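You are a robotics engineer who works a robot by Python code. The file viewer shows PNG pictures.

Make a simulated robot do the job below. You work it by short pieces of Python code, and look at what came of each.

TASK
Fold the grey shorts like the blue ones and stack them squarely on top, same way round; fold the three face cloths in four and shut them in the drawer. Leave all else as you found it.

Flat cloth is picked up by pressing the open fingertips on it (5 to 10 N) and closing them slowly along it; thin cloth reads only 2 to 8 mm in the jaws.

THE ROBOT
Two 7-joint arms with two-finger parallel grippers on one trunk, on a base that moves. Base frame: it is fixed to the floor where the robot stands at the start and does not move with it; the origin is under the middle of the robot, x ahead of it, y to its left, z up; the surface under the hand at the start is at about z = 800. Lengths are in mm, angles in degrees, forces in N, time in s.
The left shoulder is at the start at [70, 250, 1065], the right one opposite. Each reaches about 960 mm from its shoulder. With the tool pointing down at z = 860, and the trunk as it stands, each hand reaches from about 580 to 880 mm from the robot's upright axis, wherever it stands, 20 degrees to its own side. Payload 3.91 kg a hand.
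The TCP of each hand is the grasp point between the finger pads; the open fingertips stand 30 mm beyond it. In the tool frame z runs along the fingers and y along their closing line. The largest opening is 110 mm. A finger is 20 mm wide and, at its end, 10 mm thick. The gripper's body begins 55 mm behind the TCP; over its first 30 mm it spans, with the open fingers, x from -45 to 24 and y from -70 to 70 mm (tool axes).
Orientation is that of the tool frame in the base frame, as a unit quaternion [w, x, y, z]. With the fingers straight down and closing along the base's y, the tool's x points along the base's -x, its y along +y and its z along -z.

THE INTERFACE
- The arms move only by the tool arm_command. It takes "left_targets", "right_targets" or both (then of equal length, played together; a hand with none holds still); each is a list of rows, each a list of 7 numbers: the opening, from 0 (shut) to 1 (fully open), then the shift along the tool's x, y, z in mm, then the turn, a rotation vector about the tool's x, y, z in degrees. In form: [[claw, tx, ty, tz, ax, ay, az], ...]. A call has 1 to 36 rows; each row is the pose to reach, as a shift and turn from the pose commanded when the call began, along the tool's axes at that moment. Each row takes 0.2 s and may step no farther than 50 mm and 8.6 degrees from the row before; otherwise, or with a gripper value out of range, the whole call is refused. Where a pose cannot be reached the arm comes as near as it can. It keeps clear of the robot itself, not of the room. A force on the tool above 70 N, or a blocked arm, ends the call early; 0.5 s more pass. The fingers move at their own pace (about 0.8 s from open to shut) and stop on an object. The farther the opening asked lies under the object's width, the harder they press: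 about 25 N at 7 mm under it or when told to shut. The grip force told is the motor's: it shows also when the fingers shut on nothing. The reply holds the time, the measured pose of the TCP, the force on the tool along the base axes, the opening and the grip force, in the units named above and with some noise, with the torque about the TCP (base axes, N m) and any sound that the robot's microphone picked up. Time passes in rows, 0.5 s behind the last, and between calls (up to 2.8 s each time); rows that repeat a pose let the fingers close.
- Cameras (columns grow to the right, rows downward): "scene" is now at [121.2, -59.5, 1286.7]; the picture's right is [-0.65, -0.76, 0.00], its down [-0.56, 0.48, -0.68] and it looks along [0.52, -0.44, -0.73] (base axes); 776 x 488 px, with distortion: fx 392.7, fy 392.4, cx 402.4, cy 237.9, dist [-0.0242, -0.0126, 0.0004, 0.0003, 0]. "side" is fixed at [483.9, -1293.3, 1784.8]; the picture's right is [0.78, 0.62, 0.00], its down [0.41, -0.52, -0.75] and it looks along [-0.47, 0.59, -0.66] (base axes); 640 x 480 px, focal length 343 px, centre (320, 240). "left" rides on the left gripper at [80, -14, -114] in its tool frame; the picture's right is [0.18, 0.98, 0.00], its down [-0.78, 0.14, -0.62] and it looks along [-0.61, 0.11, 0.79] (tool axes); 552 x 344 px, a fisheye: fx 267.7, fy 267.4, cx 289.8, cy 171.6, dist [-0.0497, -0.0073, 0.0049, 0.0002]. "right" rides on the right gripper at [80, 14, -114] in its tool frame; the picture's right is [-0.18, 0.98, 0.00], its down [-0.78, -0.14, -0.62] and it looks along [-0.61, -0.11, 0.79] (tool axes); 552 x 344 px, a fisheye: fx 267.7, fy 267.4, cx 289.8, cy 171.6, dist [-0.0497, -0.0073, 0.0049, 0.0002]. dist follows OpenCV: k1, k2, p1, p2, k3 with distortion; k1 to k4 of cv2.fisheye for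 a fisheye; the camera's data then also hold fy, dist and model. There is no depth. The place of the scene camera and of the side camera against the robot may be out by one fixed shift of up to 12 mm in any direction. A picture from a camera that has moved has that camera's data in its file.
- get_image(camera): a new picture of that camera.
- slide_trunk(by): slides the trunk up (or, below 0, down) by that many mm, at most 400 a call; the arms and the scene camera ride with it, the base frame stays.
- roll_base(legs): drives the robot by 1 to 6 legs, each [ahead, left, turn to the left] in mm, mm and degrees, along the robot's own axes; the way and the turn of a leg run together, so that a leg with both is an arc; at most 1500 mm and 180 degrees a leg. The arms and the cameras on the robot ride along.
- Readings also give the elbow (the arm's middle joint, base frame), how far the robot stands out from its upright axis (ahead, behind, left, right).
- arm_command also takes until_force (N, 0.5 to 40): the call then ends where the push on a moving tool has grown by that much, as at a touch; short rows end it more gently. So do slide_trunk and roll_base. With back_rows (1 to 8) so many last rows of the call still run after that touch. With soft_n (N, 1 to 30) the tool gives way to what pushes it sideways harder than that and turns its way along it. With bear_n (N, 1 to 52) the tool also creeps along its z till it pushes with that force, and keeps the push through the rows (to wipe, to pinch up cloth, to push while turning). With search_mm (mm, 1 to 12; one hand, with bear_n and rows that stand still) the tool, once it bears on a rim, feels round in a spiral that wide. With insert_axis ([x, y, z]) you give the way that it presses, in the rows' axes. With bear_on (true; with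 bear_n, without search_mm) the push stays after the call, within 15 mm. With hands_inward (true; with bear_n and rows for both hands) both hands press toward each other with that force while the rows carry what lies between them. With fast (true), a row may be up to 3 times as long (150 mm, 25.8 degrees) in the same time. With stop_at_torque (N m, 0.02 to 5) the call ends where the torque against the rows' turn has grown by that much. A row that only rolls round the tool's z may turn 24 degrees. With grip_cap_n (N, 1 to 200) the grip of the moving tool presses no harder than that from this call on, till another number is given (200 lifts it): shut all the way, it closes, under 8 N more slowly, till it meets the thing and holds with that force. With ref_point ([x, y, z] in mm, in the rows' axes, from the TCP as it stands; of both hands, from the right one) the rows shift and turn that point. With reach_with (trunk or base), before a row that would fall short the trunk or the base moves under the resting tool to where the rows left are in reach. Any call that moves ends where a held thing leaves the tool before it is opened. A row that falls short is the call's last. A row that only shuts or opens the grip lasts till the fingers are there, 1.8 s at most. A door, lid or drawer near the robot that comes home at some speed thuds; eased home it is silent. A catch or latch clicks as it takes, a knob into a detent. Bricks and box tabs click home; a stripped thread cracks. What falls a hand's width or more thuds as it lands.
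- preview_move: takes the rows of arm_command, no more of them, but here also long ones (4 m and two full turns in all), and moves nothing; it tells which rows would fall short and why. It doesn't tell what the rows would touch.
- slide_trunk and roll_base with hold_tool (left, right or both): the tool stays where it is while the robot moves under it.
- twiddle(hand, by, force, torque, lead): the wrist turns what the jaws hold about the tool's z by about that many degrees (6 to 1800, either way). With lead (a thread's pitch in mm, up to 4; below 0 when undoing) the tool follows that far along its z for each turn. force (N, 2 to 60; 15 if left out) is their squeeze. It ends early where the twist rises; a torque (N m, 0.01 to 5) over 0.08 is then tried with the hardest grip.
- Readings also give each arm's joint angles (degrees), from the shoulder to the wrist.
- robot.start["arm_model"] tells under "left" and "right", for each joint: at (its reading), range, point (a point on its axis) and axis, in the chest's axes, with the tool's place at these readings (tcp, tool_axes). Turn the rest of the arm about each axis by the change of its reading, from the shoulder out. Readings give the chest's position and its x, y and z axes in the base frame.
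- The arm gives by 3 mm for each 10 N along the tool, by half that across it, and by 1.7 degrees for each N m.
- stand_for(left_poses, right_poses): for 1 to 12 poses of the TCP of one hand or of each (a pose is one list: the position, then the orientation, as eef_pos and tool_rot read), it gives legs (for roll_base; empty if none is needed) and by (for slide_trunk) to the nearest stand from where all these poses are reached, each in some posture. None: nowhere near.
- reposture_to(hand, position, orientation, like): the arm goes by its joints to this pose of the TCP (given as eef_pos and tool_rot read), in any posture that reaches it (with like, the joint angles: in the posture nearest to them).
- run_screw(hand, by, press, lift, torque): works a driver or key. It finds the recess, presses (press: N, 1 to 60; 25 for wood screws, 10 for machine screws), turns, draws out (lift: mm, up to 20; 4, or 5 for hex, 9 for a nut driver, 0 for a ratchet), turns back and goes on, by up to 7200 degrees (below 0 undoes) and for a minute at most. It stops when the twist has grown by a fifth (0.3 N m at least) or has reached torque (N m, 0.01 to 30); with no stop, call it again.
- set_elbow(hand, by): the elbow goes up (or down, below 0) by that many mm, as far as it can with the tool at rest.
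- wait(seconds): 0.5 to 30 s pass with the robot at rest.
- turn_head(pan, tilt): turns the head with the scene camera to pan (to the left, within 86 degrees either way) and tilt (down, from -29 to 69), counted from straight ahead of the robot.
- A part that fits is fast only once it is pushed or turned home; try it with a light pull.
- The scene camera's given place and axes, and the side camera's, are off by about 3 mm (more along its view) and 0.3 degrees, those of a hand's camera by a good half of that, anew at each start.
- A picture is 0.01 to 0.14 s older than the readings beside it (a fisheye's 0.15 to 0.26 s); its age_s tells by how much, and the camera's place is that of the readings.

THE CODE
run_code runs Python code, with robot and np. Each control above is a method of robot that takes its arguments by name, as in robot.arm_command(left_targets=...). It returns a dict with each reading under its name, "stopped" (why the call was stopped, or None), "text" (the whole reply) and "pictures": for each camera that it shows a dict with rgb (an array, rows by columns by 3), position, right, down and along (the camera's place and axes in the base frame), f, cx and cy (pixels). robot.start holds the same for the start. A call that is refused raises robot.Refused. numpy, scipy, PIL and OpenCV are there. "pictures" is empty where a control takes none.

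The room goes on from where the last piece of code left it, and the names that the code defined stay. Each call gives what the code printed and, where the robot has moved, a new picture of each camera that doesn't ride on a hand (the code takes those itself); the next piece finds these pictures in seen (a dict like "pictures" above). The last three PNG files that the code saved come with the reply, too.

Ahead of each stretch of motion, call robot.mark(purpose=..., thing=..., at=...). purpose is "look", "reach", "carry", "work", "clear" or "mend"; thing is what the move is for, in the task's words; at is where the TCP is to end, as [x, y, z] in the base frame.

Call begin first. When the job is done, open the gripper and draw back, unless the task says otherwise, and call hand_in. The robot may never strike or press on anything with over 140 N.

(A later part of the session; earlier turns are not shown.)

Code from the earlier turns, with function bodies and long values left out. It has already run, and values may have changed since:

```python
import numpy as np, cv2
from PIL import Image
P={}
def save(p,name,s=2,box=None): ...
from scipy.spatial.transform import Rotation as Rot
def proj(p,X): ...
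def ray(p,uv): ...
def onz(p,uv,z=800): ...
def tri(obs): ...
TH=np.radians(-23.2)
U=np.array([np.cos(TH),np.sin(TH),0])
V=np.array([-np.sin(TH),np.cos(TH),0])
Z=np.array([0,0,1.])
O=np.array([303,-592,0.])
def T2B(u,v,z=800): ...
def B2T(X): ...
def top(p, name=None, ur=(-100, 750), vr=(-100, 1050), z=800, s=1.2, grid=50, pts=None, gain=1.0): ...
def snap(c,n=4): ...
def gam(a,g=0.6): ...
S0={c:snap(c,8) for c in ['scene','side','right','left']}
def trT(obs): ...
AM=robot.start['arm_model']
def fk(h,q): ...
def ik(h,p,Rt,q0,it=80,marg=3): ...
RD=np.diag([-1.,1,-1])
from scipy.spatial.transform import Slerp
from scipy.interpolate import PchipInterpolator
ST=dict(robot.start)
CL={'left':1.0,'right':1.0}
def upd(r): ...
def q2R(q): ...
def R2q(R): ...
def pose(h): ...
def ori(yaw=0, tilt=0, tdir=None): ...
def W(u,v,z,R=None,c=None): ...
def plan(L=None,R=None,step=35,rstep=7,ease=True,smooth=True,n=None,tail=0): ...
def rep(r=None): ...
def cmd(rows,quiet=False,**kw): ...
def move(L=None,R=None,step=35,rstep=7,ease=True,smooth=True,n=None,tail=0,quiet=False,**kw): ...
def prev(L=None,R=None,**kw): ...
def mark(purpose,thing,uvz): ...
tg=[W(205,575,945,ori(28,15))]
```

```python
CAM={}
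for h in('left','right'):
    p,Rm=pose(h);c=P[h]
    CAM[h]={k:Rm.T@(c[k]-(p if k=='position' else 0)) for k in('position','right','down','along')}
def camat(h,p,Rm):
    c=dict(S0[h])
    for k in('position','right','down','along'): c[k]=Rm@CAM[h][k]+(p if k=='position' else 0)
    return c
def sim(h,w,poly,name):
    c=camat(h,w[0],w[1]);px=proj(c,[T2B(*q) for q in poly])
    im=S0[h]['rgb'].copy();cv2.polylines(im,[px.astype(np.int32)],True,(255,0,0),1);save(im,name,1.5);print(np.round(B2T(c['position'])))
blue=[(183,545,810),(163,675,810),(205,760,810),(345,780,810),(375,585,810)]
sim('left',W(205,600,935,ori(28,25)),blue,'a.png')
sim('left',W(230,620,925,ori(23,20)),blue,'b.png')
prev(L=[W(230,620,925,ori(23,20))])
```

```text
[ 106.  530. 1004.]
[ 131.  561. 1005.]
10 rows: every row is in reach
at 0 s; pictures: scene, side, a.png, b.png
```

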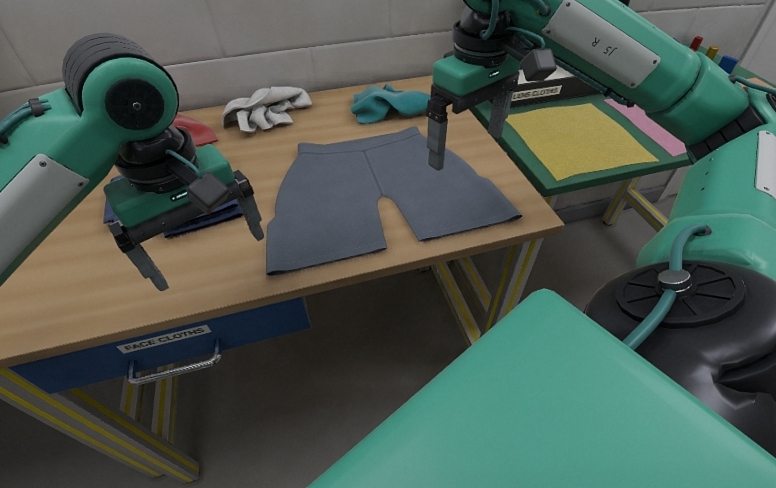

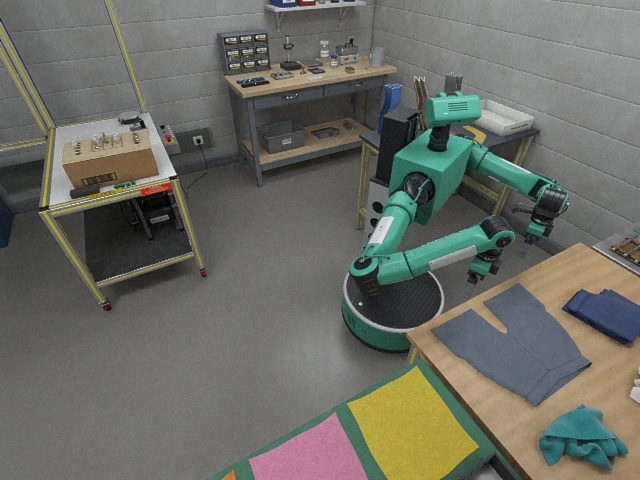

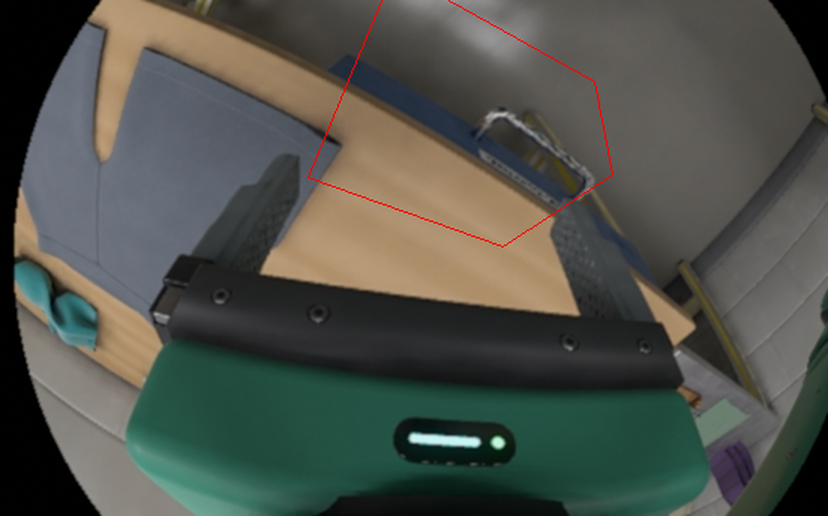

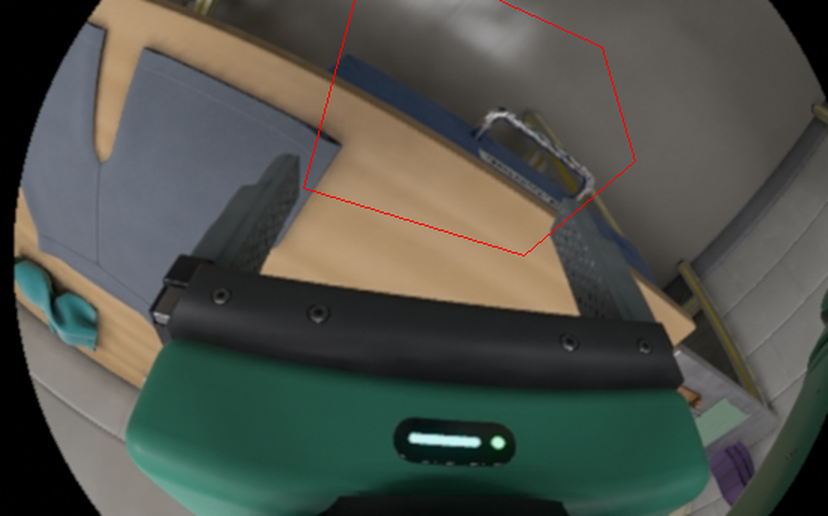

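```python
mark('look','blue shorts',(150,575,915))
move(L=[W(150,575,915,ori(28,25))])
B1=snap('left',8)
save(gam(B1['rgb'][::-1,::-1],0.55),'a.png',3.5,(100,150,420,344))
top(B1,'t1.png',ur=(100,450),vr=(480,850),z=812,s=2.5,gain=1.5)
```

```text
t=2.0 stopped=None
 left uvz [150.1 574.9 914.9] w 110.0 gf 0.1 F(uvz) [-0.8 -0.1  0. ] q [ 88  -1 -84  74  62 -91  78]
 right uvz [ 37.  189.3 995.2] w 110.0 gf 0.0 F(uvz) [ 0.1 -0.1 -0.1] q [  54   79  -29  123  -81  115 -138] 
 left joints allow a turn about the tool's z of: [250.0, -120.0]
at 2 s; pictures: scene, side, a.png, t1.png
```

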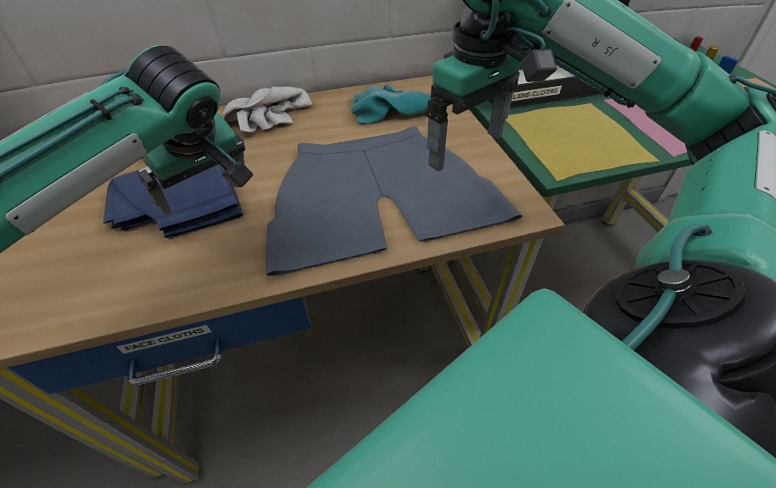

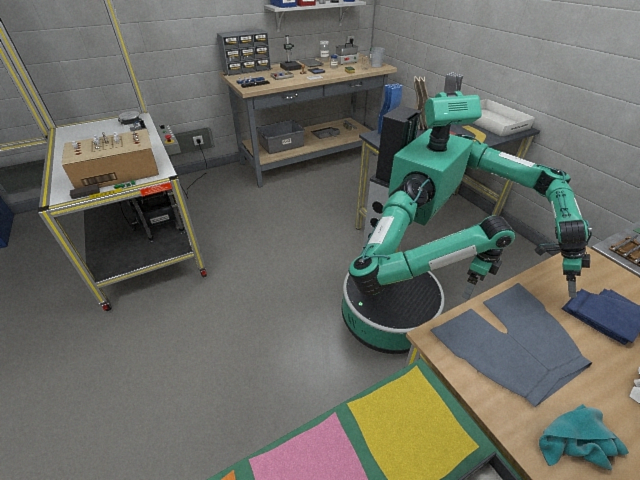

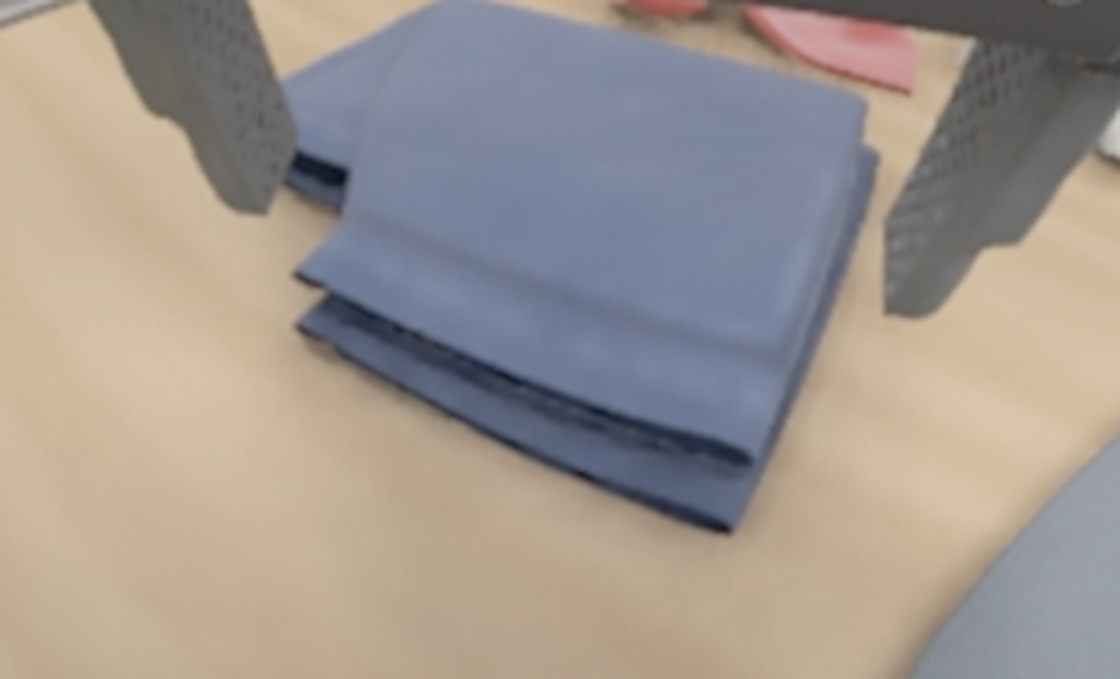

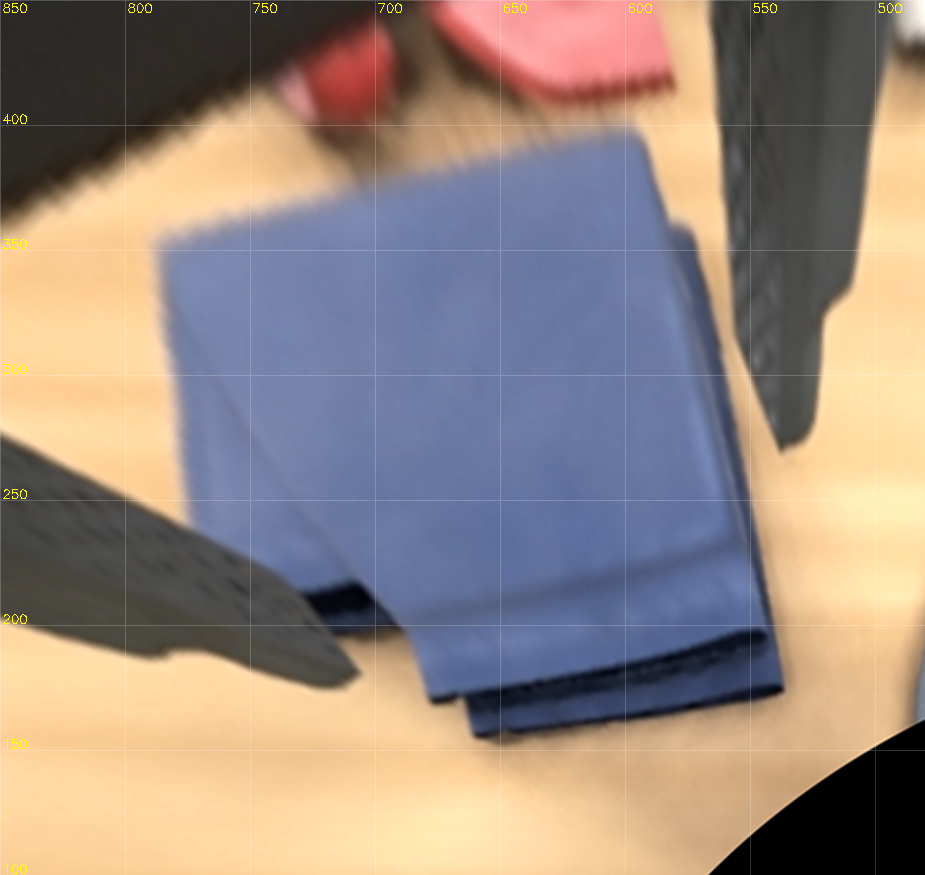

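```python
B2=snap('scene',10);B1=snap('left',16)
def sharp(a,s=1.2,k=1.2):
    a=a.astype(float);return np.clip(a+k*(a-cv2.GaussianBlur(a,(0,0),s)),0,255).astype(np.uint8)
save(gam(sharp(B1['rgb'][::-1,::-1]),0.45),'a.png',7,(170,165,365,315))
save(gam(sharp(B2['rgb']),0.45),'b.png',8,(95,150,255,250))
```

```text
at 2 s; pictures: a.png, b.png
```

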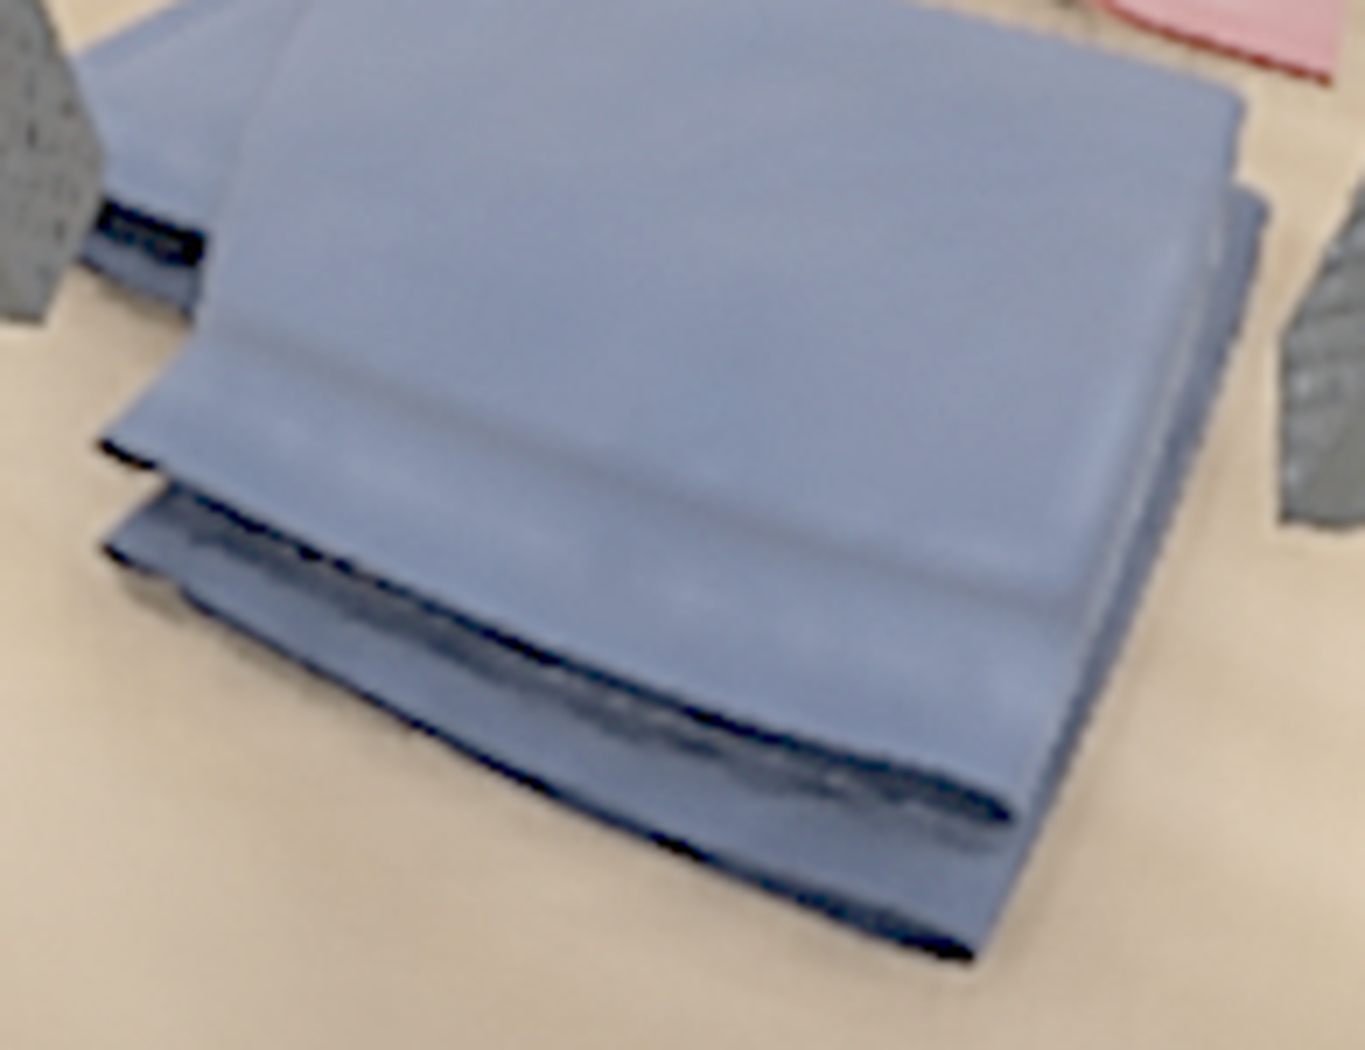

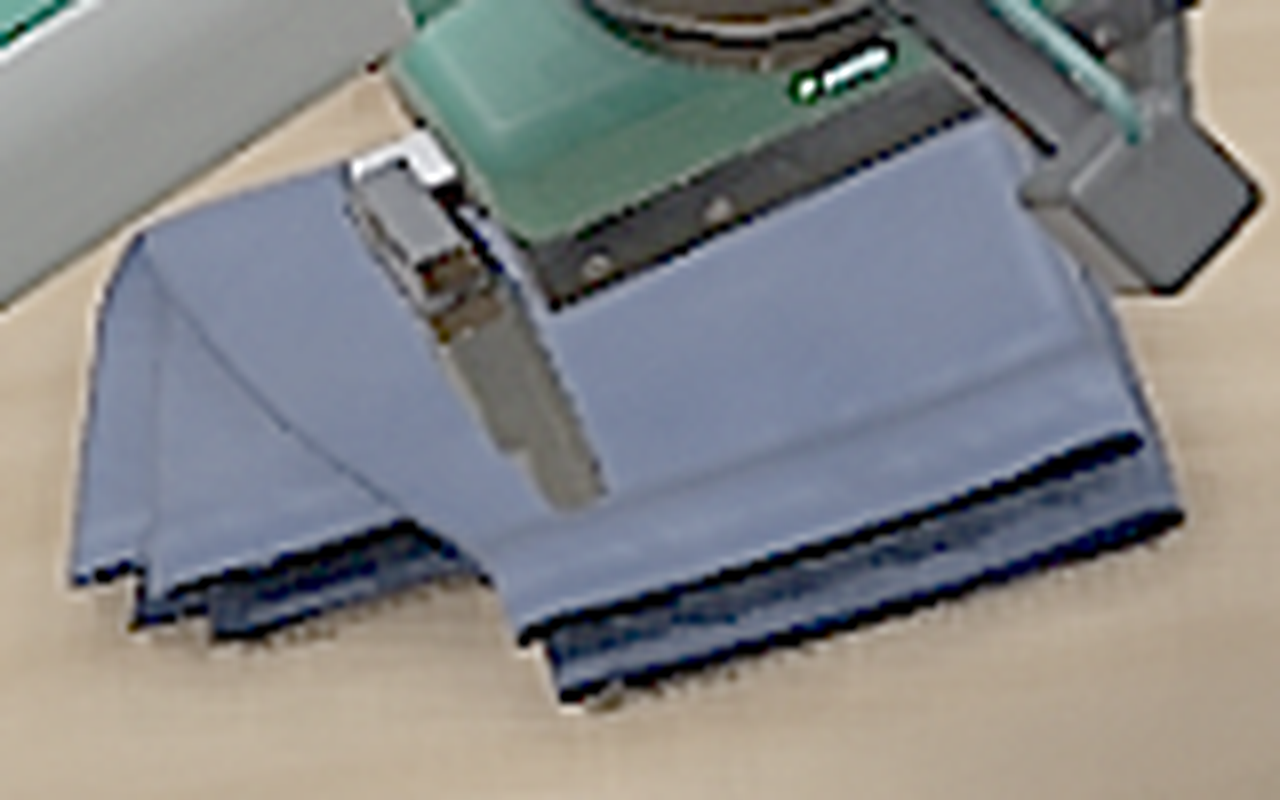

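```python
def PZ(w): return [float(x) for x in w[0]]+R2q(w[1])
def sf(L=None,R=None):
    kw={}
    if L: kw['left_poses']=[PZ(w) for w in L]
    if R: kw['right_poses']=[PZ(w) for w in R]
    r=robot.stand_for(**kw);print(r['text']);return r
Lp=[W(55,85,830,ori(0)),W(55,290,1020,ori(0,10,-90)),W(55,520,850,ori(0,30,-90))]
Rp=[W(340,170,830,ori(0)),W(340,290,950,ori(0,10,-90)),W(340,435,850,ori(0,30,-90))]
r=sf(Lp,Rp)
print({k:v for k,v in r.items() if k!='pictures'})
# simple geometric search
def segd(a,b,c,d):
    t=np.linspace(0,1,9)[:,None];A=a+(b-a)*t;C=c+(d-c)*t
    return np.linalg.norm(A[:,None]-C[None],axis=2).min()
def torobot(X,st):
    u,v,ph,dz=st;q=B2T(X)-[u,v,1065+dz];c,s=np.cos(np.radians(ph)),np.sin(np.radians(ph))
    return np.array([c*q[0]+s*q[1],-s*q[0]+c*q[1],q[2]])
def Rrobot(Rm,st): return Rot.from_euler('z',-(np.degrees(TH)+st[2]),degrees=True).as_matrix()@Rm
def armgeo(h,w,st,sw=15):
    sg=1 if h=='left' else -1
    S=np.array([66,250.*sg,0]);p=torobot(w[0],st);z=Rrobot(w[1],st)[:,2];Wr=p-190*z
    d=np.linalg.norm(Wr-S);e=(Wr-S)/d;a,b=400,370
    x=(a*a-b*b+d*d)/(2*d);r=np.sqrt(max(a*a-x*x,0))
    out=np.cross(Z,e)*sg;out/=np.linalg.norm(out);up=np.cross(e,out)*sg
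    E=S+e*x+r*(out*np.cos(np.radians(sw))+up*np.sin(np.radians(sw)))
    f=(Wr-E)/np.linalg.norm(Wr-E)
    return S,E,Wr,p,d,np.degrees(np.arccos(f@z))
def score(st,Lp,Rp,verbose=False):
    m=1e9
    for l,r in zip(Lp,Rp):
        A=armgeo('left',l,st);B=armgeo('right',r,st)
        cl=min(segd(A[i],A[i+1],B[j],B[j+1]) for i in range(3) for j in range(3))
        ch=min(A[2][0],B[2][0])
        ms=[745-A[4],745-B[4],cl-170,ch-300,(110-A[5])*5,(110-B[5])*5,A[4]-300,B[4]-300]
        if verbose: print(np.round(ms))
        m=min(m,min(ms))
    return m
res=[(score((u,v,ph,dz),Lp,Rp),u,v,ph,dz) for u in(-380,-340,-300,-260) for v in range(200,460,40) for ph in(-10,0,10,20) for dz in(50,150)]
res.sort(reverse=True);print(res[:8]);score(res[0][1:],Lp,Rp,True)
res=[(score((u,v,ph,dz),Rp,Lp),u,v,ph,dz) for u in(-380,-340,-300,-260) for v in range(200,560,40) for ph in(-30,-20,-10,0,10) for dz in(50,150)]
res.sort(reverse=True);print(res[:8]);score(res[0][1:],Rp,Lp,True)
```

```text
legs: [[225.0, -150.0, 0.0], [0.0, 0.0, -30.0]]
by: 200.0
{'stopped': None, 'text': 'legs: [[225.0, -150.0, 0.0], [0.0, 0.0, -30.0]]\nby: 200.0', 'legs': [[225.0, -150.0, 0.0], [0.0, 0.0, -30.0]], 'by': 200.0}
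[(np.float64(14.999999999999943), -260, 400, 0, 150), (np.float64(14.999999999999943), -260, 360, 0, 150), (np.float64(13.22022266852656), -340, 360, 10, 150), (np.float64(12.239277461531628), -260, 320, 0, 150), (np.float64(11.013961094934501), -260, 440, 0, 150), (np.float64(9.970995393574782), -300, 280, 10, 50), (np.float64(8.799430567605157), -300, 320, 10, 150), (np.float64(6.7030700433928985), -380, 360, 20, 150)]
[ 98. 176.  24.  15. 214. 223. 347. 269.]
[334. 178.  81.  15. 214. 136. 111. 267.]
[423.  60. 121.  15. 368.  73.  22. 385.]
[(np.float64(14.999999999999943), -260, 360, 0, 150), (np.float64(14.999999999999943), -260, 320, 0, 150), (np.float64(14.999999999999943), -260, 280, 0, 150), (np.float64(12.670975585504152), -380, 360, -20, 150), (np.float64(12.272394120943773), -300, 400, -10, 150), (np.float64(11.294310802702455), -300, 320, 0, 150), (np.float64(11.216116378835522), -340, 440, -20, 50), (np.float64(8.896825702459864), -380, 480, -30, 50)]
[ 26. 428. 122.  15. 201. 217. 419.  17.]
[134. 417.  96.  15. 222. 126. 311.  28.]
[169. 147.  39.  15. 338.  78. 276. 298.]
at 2 s; pictures: scene, side
```

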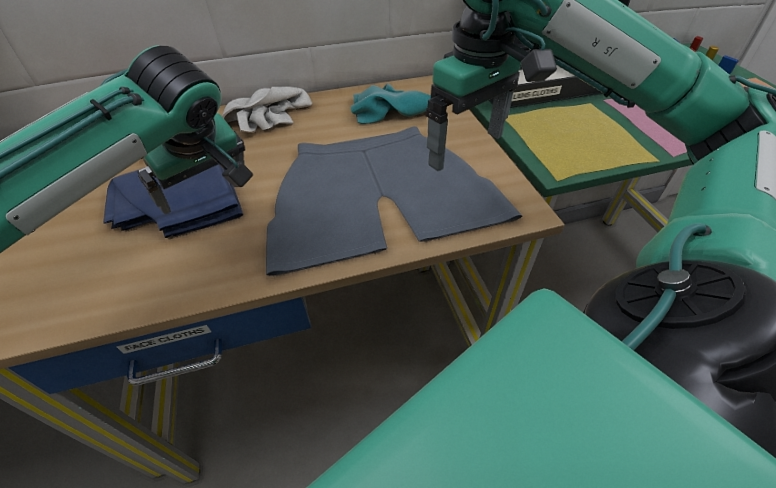

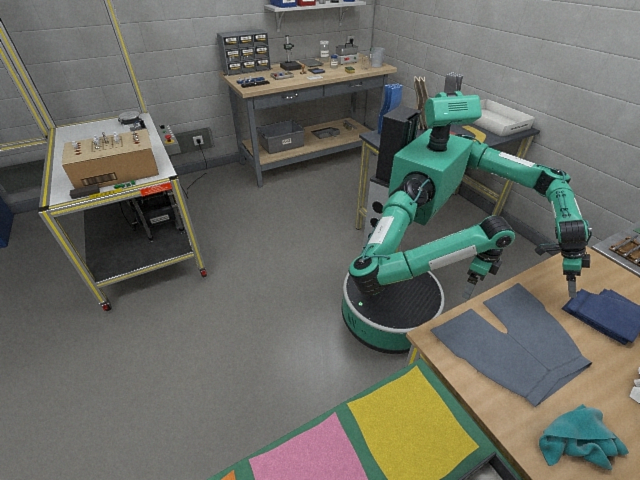

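```python
def stand():
    x,y,hd=ST['robot x, y, heading'];q=B2T([x,y,0]);return q[0],q[1],hd-np.degrees(TH),ST['chest position'][2]-1065
def roll_to(u,v,ph=0,**kw):
    x,y,hd=ST['robot x, y, heading'];d=T2B(u,v,0)[:2]-[x,y]
    c,s=np.cos(np.radians(hd)),np.sin(np.radians(hd));d=np.array([c*d[0]+s*d[1],-s*d[0]+c*d[1]])
    th=np.radians(ph+np.degrees(TH)-hd)
    if abs(th)>1e-3: d=np.linalg.solve(np.array([[np.sin(th),-(1-np.cos(th))],[1-np.cos(th),np.sin(th)]])/th,d)
    r=upd(robot.roll_base(legs=[[float(d[0]),float(d[1]),float(np.degrees(th))]],**kw));rep(r);print('stand',np.round(stand(),1));return r
mark('reach','grey shorts',(340,170,900))
r=upd(robot.slide_trunk(by=150))
roll_to(-295,330,0)
r=upd(robot.turn_head(pan=5,tilt=57))
S1=snap('scene');top(S1,'t1.png')
```

```text
t=6.4 stopped=None
 left uvz [ 373.6  216.4 1067.6] w 110.0 gf 0.1 F(uvz) [-0.2  0.6  0.1] q [ 89  -1 -84  75  62 -90  79]
 right uvz [ 118.   -93.6 1147.6] w 110.0 gf 0.0 F(uvz) [-0.1  0.4 -0.3] q [  54   79  -28  123  -81  115 -137] 
 
stand [-288.8  337.2    0.   150.4]
at 8 s; pictures: scene, side, t1.png
```

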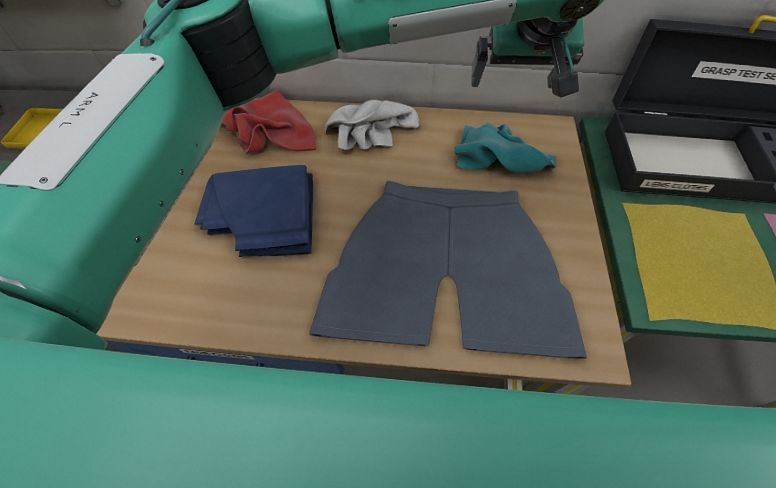

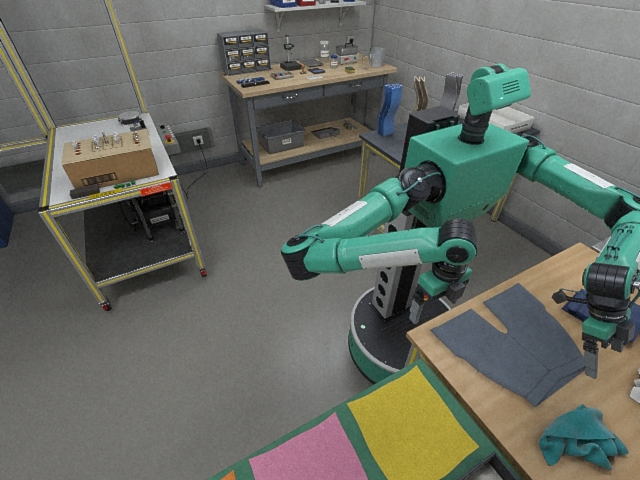

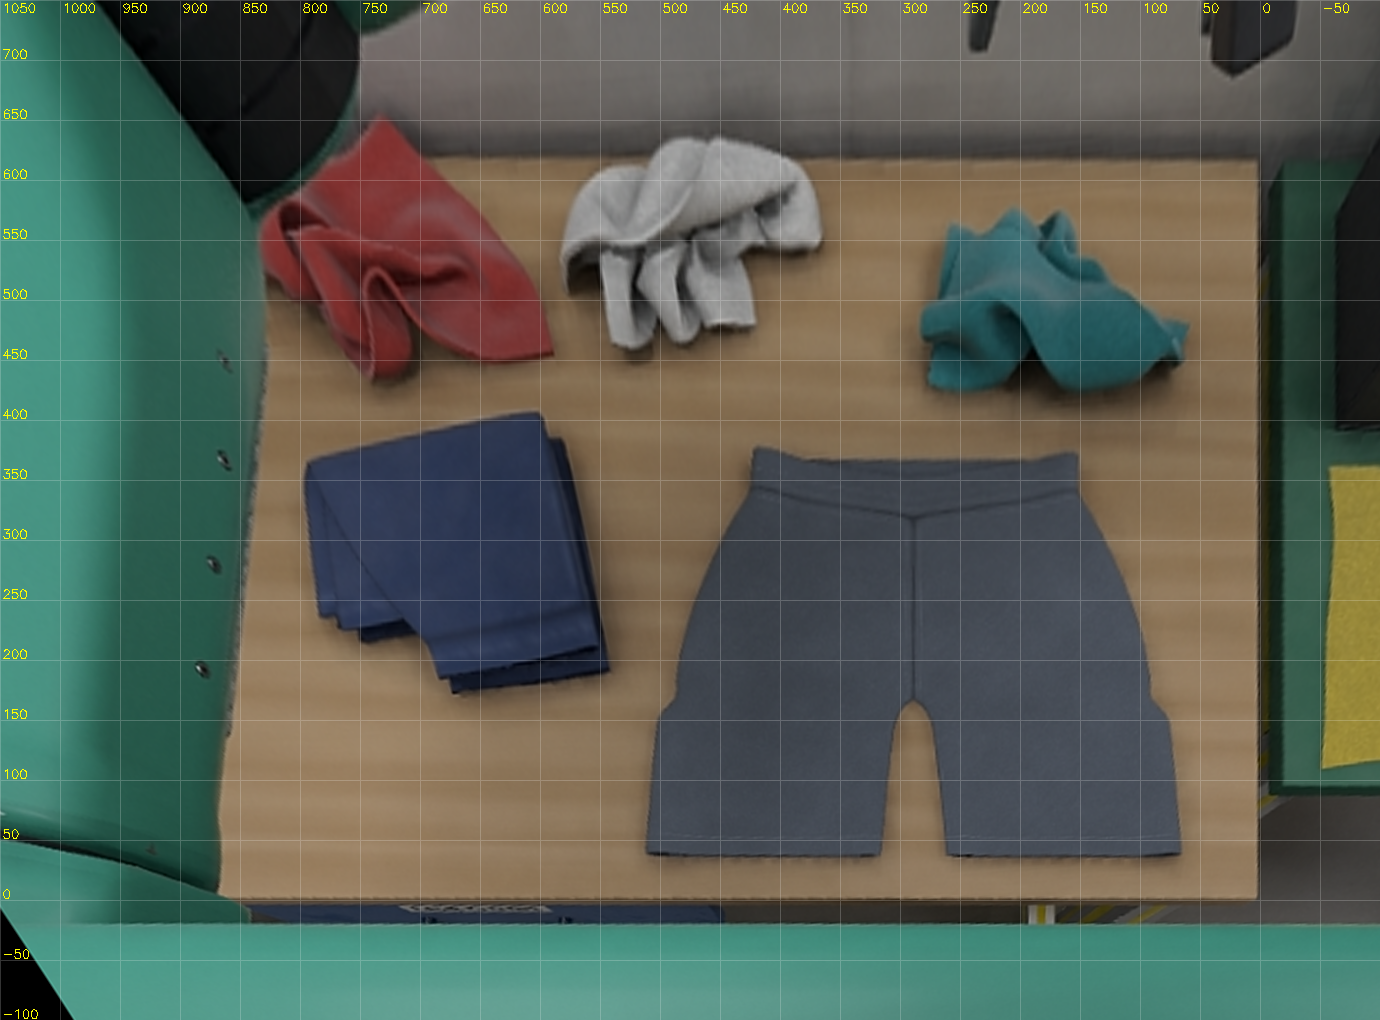

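```python
c0=42/110
La=[W(338,176,880,ori(0),c0)];Ra=[W(52,88,880,ori(0),c0)]
def pv(L=None,R=None):
    rows={}
    for h,w in(('left',L),('right',R)):
        if w:
            p,Rm=pose(h);rows[h+'_targets']=[[0.0]+list(Rm.T@(a-p))+list(Rot.from_matrix(Rm.T@b).as_rotvec(degrees=True)) for a,b,c in w]
    print(robot.preview_move(**rows)['text'])
pv(La+[W(338,190,830,ori(0)),W(338,290,930,ori(0,20,-90)),W(338,430,840,ori(0,45,-90))],
   Ra+[W(52,105,830,ori(0)),W(52,290,1010,ori(0,20,-90)),W(52,510,840,ori(0,45,-90))])
print(B2T(ST['left_elbow']),B2T(ST['right_elbow']))
```

```text
right hand would fall short: row 4 (row 4: the arm would meet the robot's body; short by 42.0 mm and 4.0 degrees; no clear posture reaches the last pose from here; it does with the base 71.0 mm ahead and 71.0 to the left; it does with the tool turned by [14.0, -6.0, 0.0] degrees about the base axes; with reach_with the robot looks for a place from which the rows are in reach)
[ 177.15796506  561.1686604  1208.1       ] [-142.42058821 -304.85764883 1180.1       ]
at 8 s; pictures: scene, side
```

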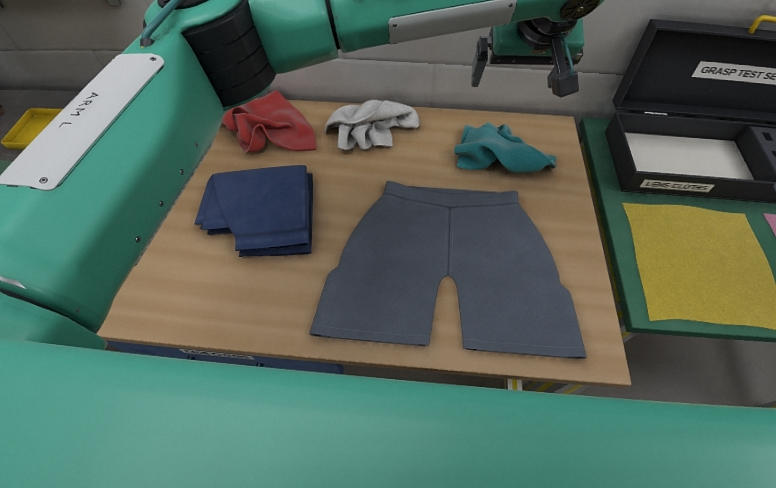

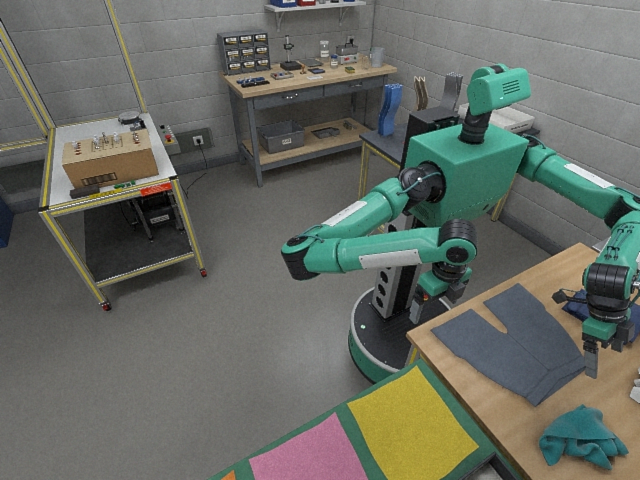

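```python
for t in(35,25):
    pv(La+[W(338,190,830,ori(0)),W(338,290,930,ori(0,10,-90)),W(338,420,845,ori(0,45,-90))],
       Ra+[W(52,105,830,ori(0)),W(52,290,1010,ori(0,10,-90)),W(52,500,845,ori(0,t,-90))])
for t in(45,30):
    pv(Ra+[W(52,105,830,ori(0)),W(52,290,1010,ori(0,10,-90)),W(52,510,845,ori(0,45,-90))],
       La+[W(338,190,830,ori(0)),W(338,290,930,ori(0,10,-90)),W(338,420,845,ori(0,t,-90))])
```

```text
every row is in reach
every row is in reach
left hand would fall short: row 1 (row 1: the arm would meet the other arm; short by 171.0 mm and 11.0 degrees; another posture of the arm reaches the last pose; with reach_with the robot looks for a place from which the rows are in reach)
right hand would fall short: row 1, 4 (row 1: the arm would meet the other arm; short by 183.0 mm and 0.0 degrees; no clear posture reaches the last pose from here; it does with the base 100.0 mm ahead and 0.0 to the left; it does with the tool turned by [7.0, -11.0, 8.0] degrees about the base axes; with reach_with the robot looks for a place from which the rows are in reach)
left hand would fall short: row 1 (row 1: the arm would meet the other arm; short by 171.0 mm and 11.0 degrees; another posture of the arm reaches the last pose; with reach_with the robot looks for a place from which the rows are in reach)
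right hand would fall short: row 1 (row 1: the arm would meet the other arm; short by 183.0 mm and 0.0 degrees; another posture of the arm reaches the last pose; with reach_with the robot looks for a place from which the rows are in reach)
at 8 s; pictures: scene, side
```

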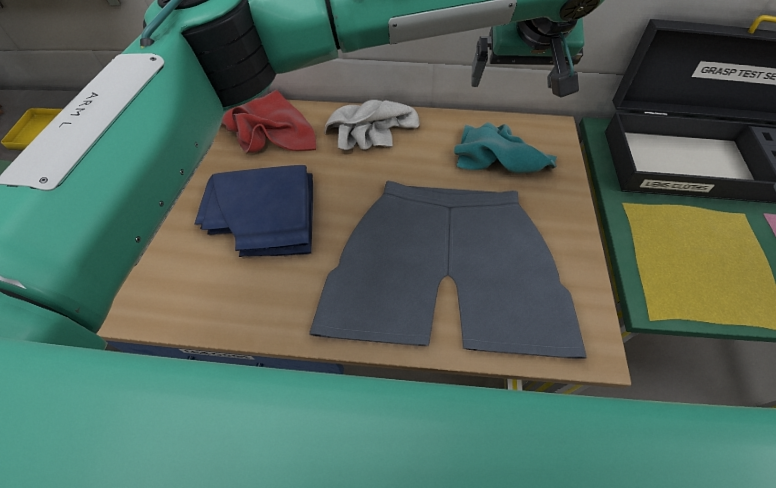

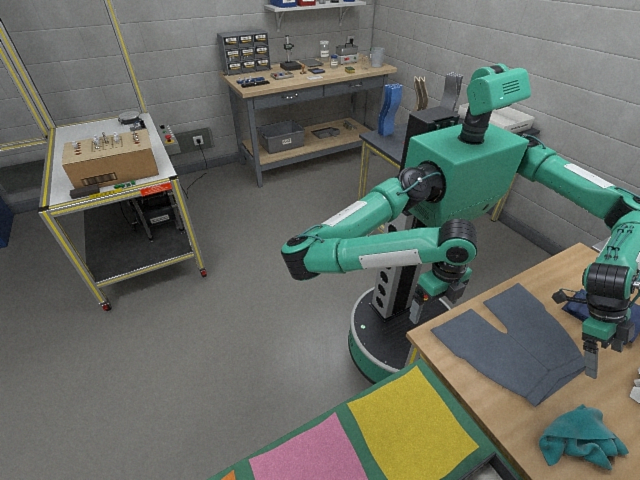

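```python
mark('reach','grey shorts',(338,170,865))
move(L=[W(338,168,940,ori(0),c0),W(338,168,865)],R=[W(52,84,940,ori(0),c0),W(52,84,865)])
HL=snap('left');HR=snap('right');S2=snap('scene')
a=top(HL,None,ur=(250,420),vr=(80,260),z=803,s=3.5,grid=10,gain=1.3)
b=top(HR,None,ur=(-30,140),vr=(0,180),z=803,s=3.5,grid=10,gain=1.3)
Image.fromarray(np.hstack([a,b])).save('t1.png')
def tips(h,p=None):
    P0,Rm=pose(h);w=ST[h+'_width']/2
    return np.array([P0+Rm@np.array([x,sy*y,30]) for sy in(-1,1) for x in(-10,10) for y in(w,w+10)])
def draw(p,X,s=4,box=None):
    im=cv2.resize(gam(p['rgb'],0.7),None,fx=s,fy=s,interpolation=cv2.INTER_CUBIC)
    for q in proj(p,X): cv2.circle(im,(int((q[0]+.5)*s),int((q[1]+.5)*s)),2,(255,0,255),-1)
    return im if box is None else im[box[1]*s:box[3]*s,box[0]*s:box[2]*s]
Image.fromarray(draw(S2,np.vstack([tips('left'),tips('right')]),5,(460,100,660,380))).save('a.png')
Image.fromarray(np.hstack([draw(HL,tips('left'),2)[:450,200:950],draw(HR,tips('right'),2)[:450,200:950]])[::-1,::-1]).save('b.png')
```

```text
t=11.5 stopped=None
 left uvz [337.  168.1 866.4] w 42.0 gf 0.0 F(uvz) [ 0.  -0.1 -0.3] q [ 72 -11 -85  51  71 -85  63]
 right uvz [ 52.4  84.5 865.8] w 42.0 gf 0.0 F(uvz) [0.1 0.1 0.1] q [  35   61  -62  138 -123   93 -110] 
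 left joints allow a turn about the tool's z of: [230.0, -110.0] | right joints allow a turn about the tool's z of: [300.0, -60.0]
at 12 s; pictures: scene, side, t1.png, a.png, b.png
```

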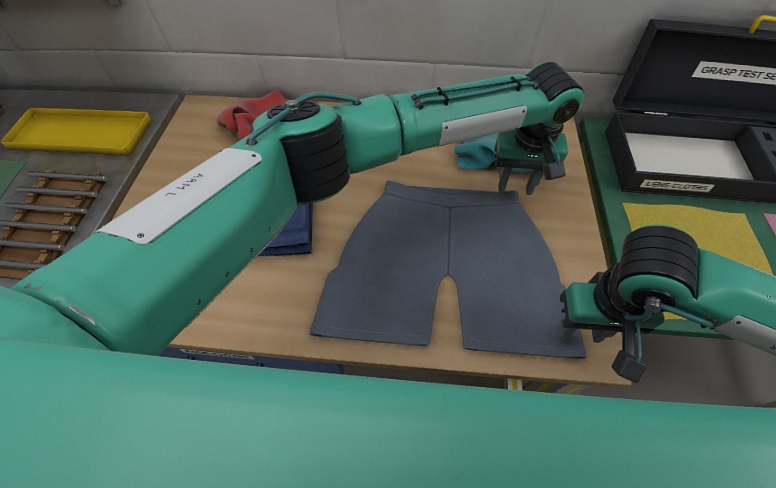

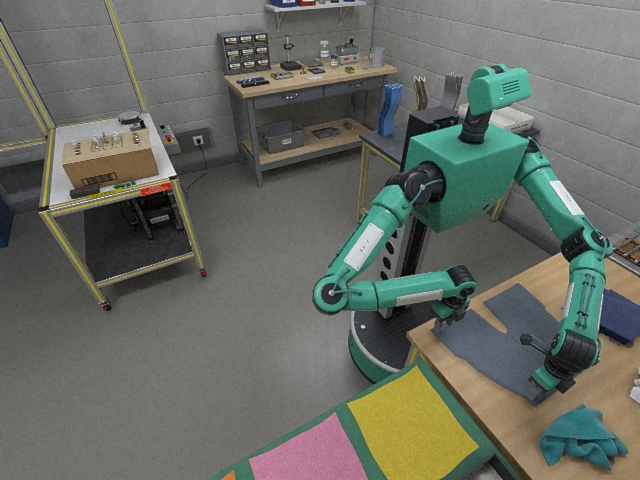

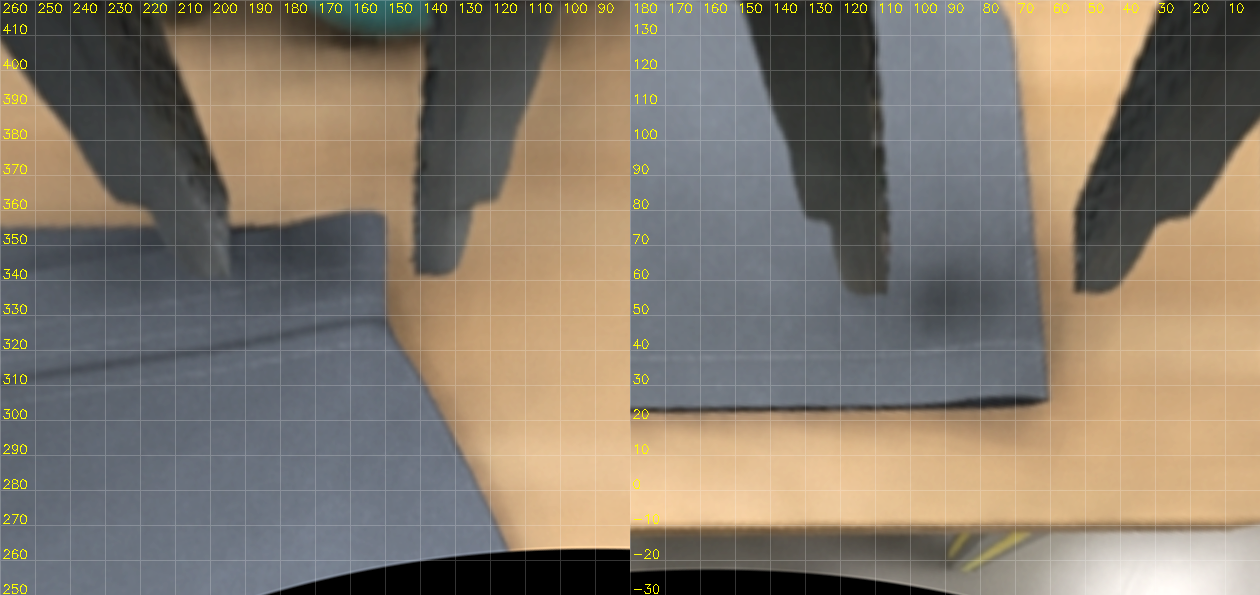

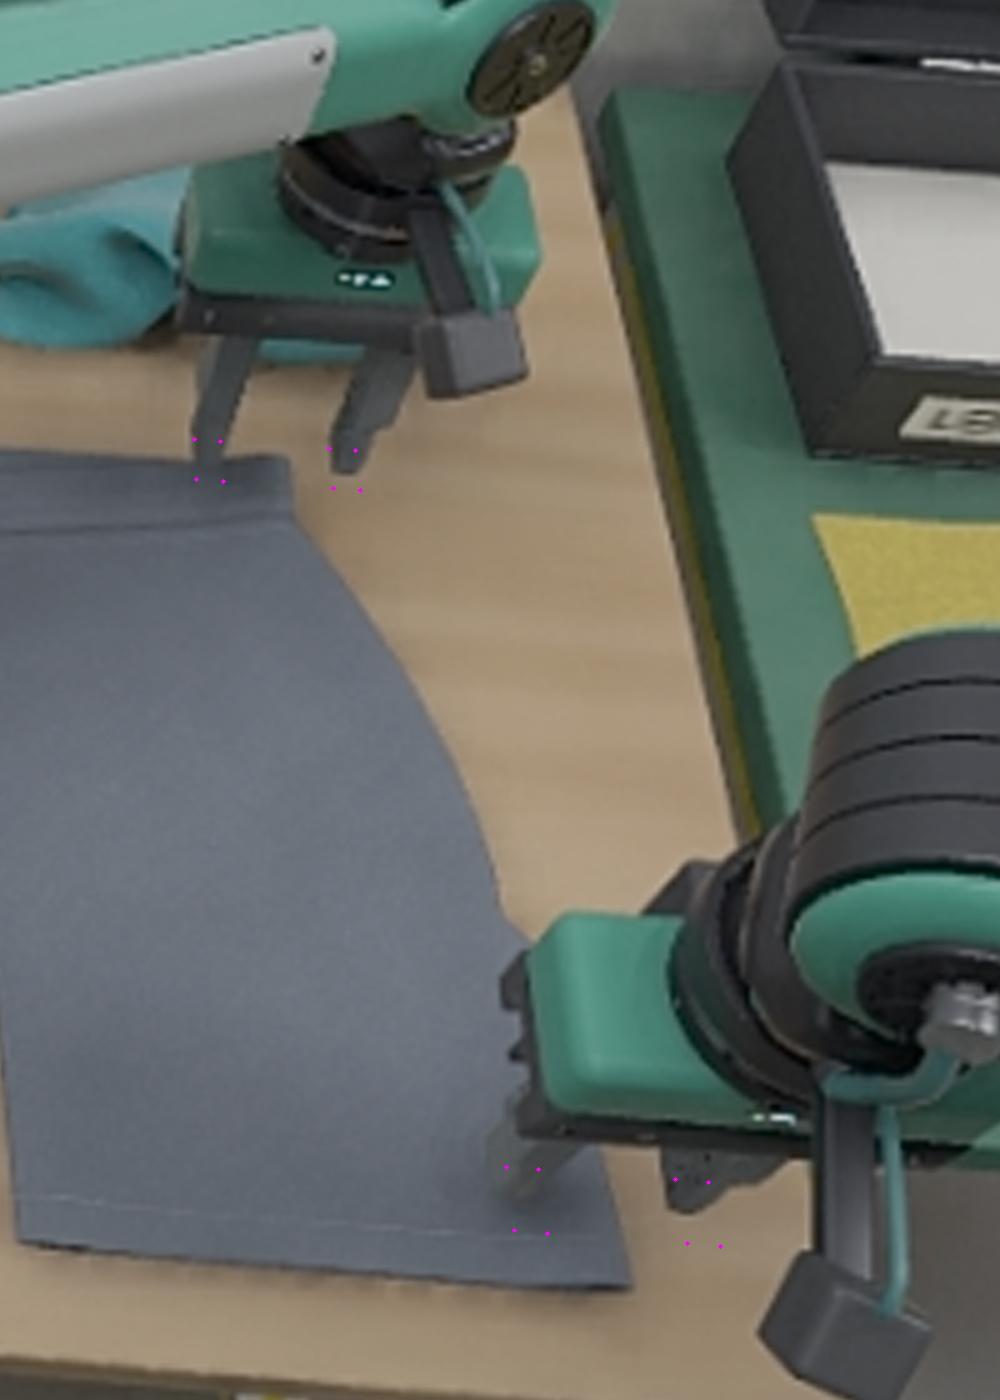

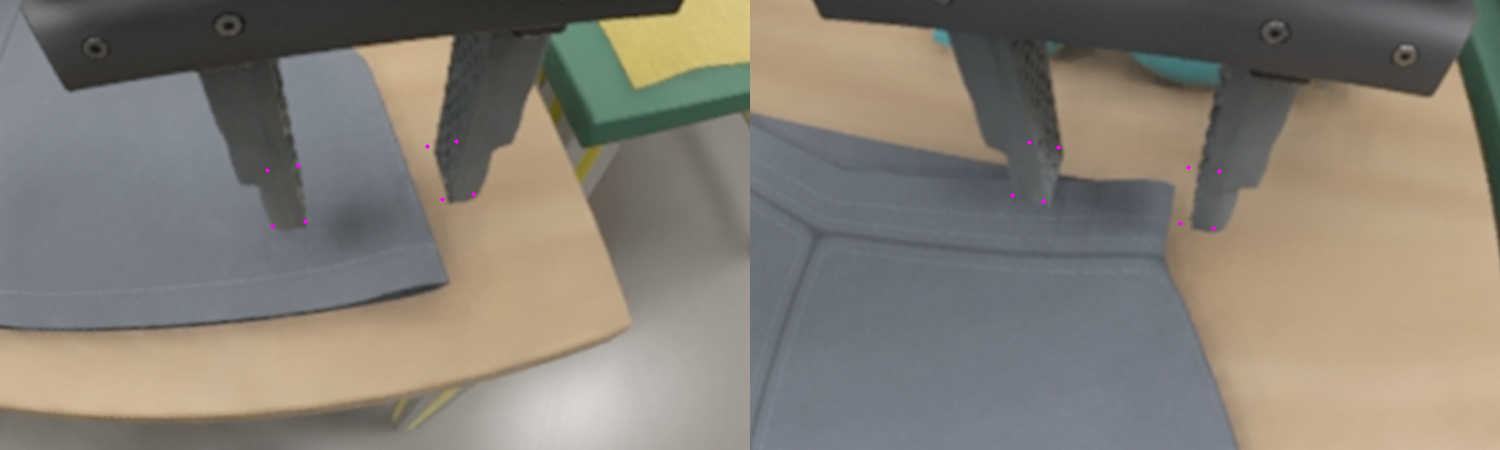

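```python
SOFF=-11.5*U-3.5*V
_snap=snap
def snap(c,n=4):
    p=_snap(c,n)
    if c=='scene': p['position']=p['position']+SOFF
    return p
move(L=[W(332,176,845)],R=[W(42,87,845)],quiet=True,ease=False,step=12)
move(L=[W(332,176,822)],R=[W(42,87,822)],ease=False,step=3,until_force=3)
```

```text
t=14.2 stopped=stopped in row 7 (left hand): the force on the tool changed by as much as was asked; the commanded pose now lies on the row's line, as far along as the tool got
 left uvz [332.  175.6 832.8] w 42.0 gf 0.0 F(uvz) [0.3 0.1 1.5] q [ 70 -11 -88  51  70 -82  63]
 right uvz [ 41.7  87.3 832. ] w 42.0 gf 0.1 F(uvz) [-0.  -0.2  0. ] q [  32   60  -65  137 -129   90 -110] 
 left joints allow a turn about the tool's z of: [230.0, -110.0] | right joints allow a turn about the tool's z of: [310.0, -70.0] | stopped in row 7 (left hand): the force on the tool changed by as much as was asked; the commanded pose now lies on the row's line, as far along as the tool got
at 14 s; pictures: scene, side
```

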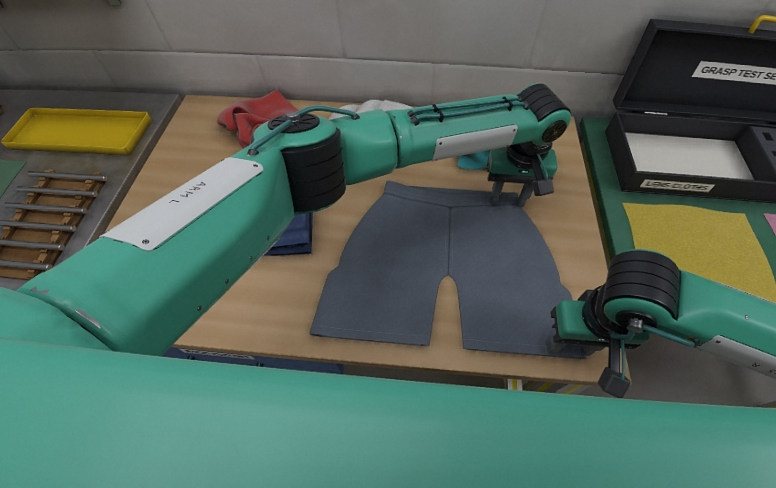

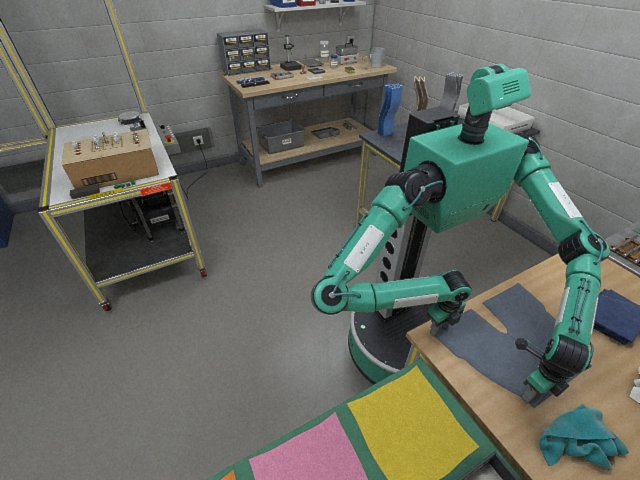

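```python
def pinch(sh,nstill=5,nclose=8,force=7,tail=3):
    # sh: {hand: base-frame vector by which the TCP shifts while closing}
    rows={}
    for h,d in sh.items():
        p,Rm=pose(h);s=Rm.T@np.asarray(d,float);s[2]=0;c=CL[h]
        rr=[[c,0,0,0,0,0,0]]*nstill
        for i in range(1,nclose+1):
            f=i/nclose;rr.append([c*(1-f)]+[float(x) for x in s*f]+[0,0,0])
        rr+= [rr[-1]]*tail
        rows[h+'_targets']=rr
    return cmd(rows,bear_n=force)
mark('work','grey shorts',(332,194,832))
pinch({'left':18*V,'right':18*V})
def hands(name='b.png',hs=('left','right'),s=2.2,g=0.65):
    ims=[]
    for h in hs:
        p=snap(h,3);globals()['H'+h[0].upper()]=p
        ims.append(cv2.resize(gam(p['rgb'],g)[:215,110:450][::-1,::-1],None,fx=s,fy=s,interpolation=cv2.INTER_CUBIC))
    Image.fromarray(np.hstack(ims)).save(name)
hands()
```

```text
t=17.6 stopped=None
 left uvz [330.8 191.7 833.2] w 7.6 gf 12.7 F(uvz) [-0.7 -2.2  6.2] q [ 69  -8 -87  55  70 -82  63]
 right uvz [ 42.6 104.3 827.3] w 7.1 gf 7.0 F(uvz) [ 1.4 -1.8  6.9] q [  32   57  -66  136 -130   91 -108] 
 left joints allow a turn about the tool's z of: [230.0, -110.0] | right joints allow a turn about the tool's z of: [310.0, -70.0]
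at 18 s; pictures: scene, side, b.png
```

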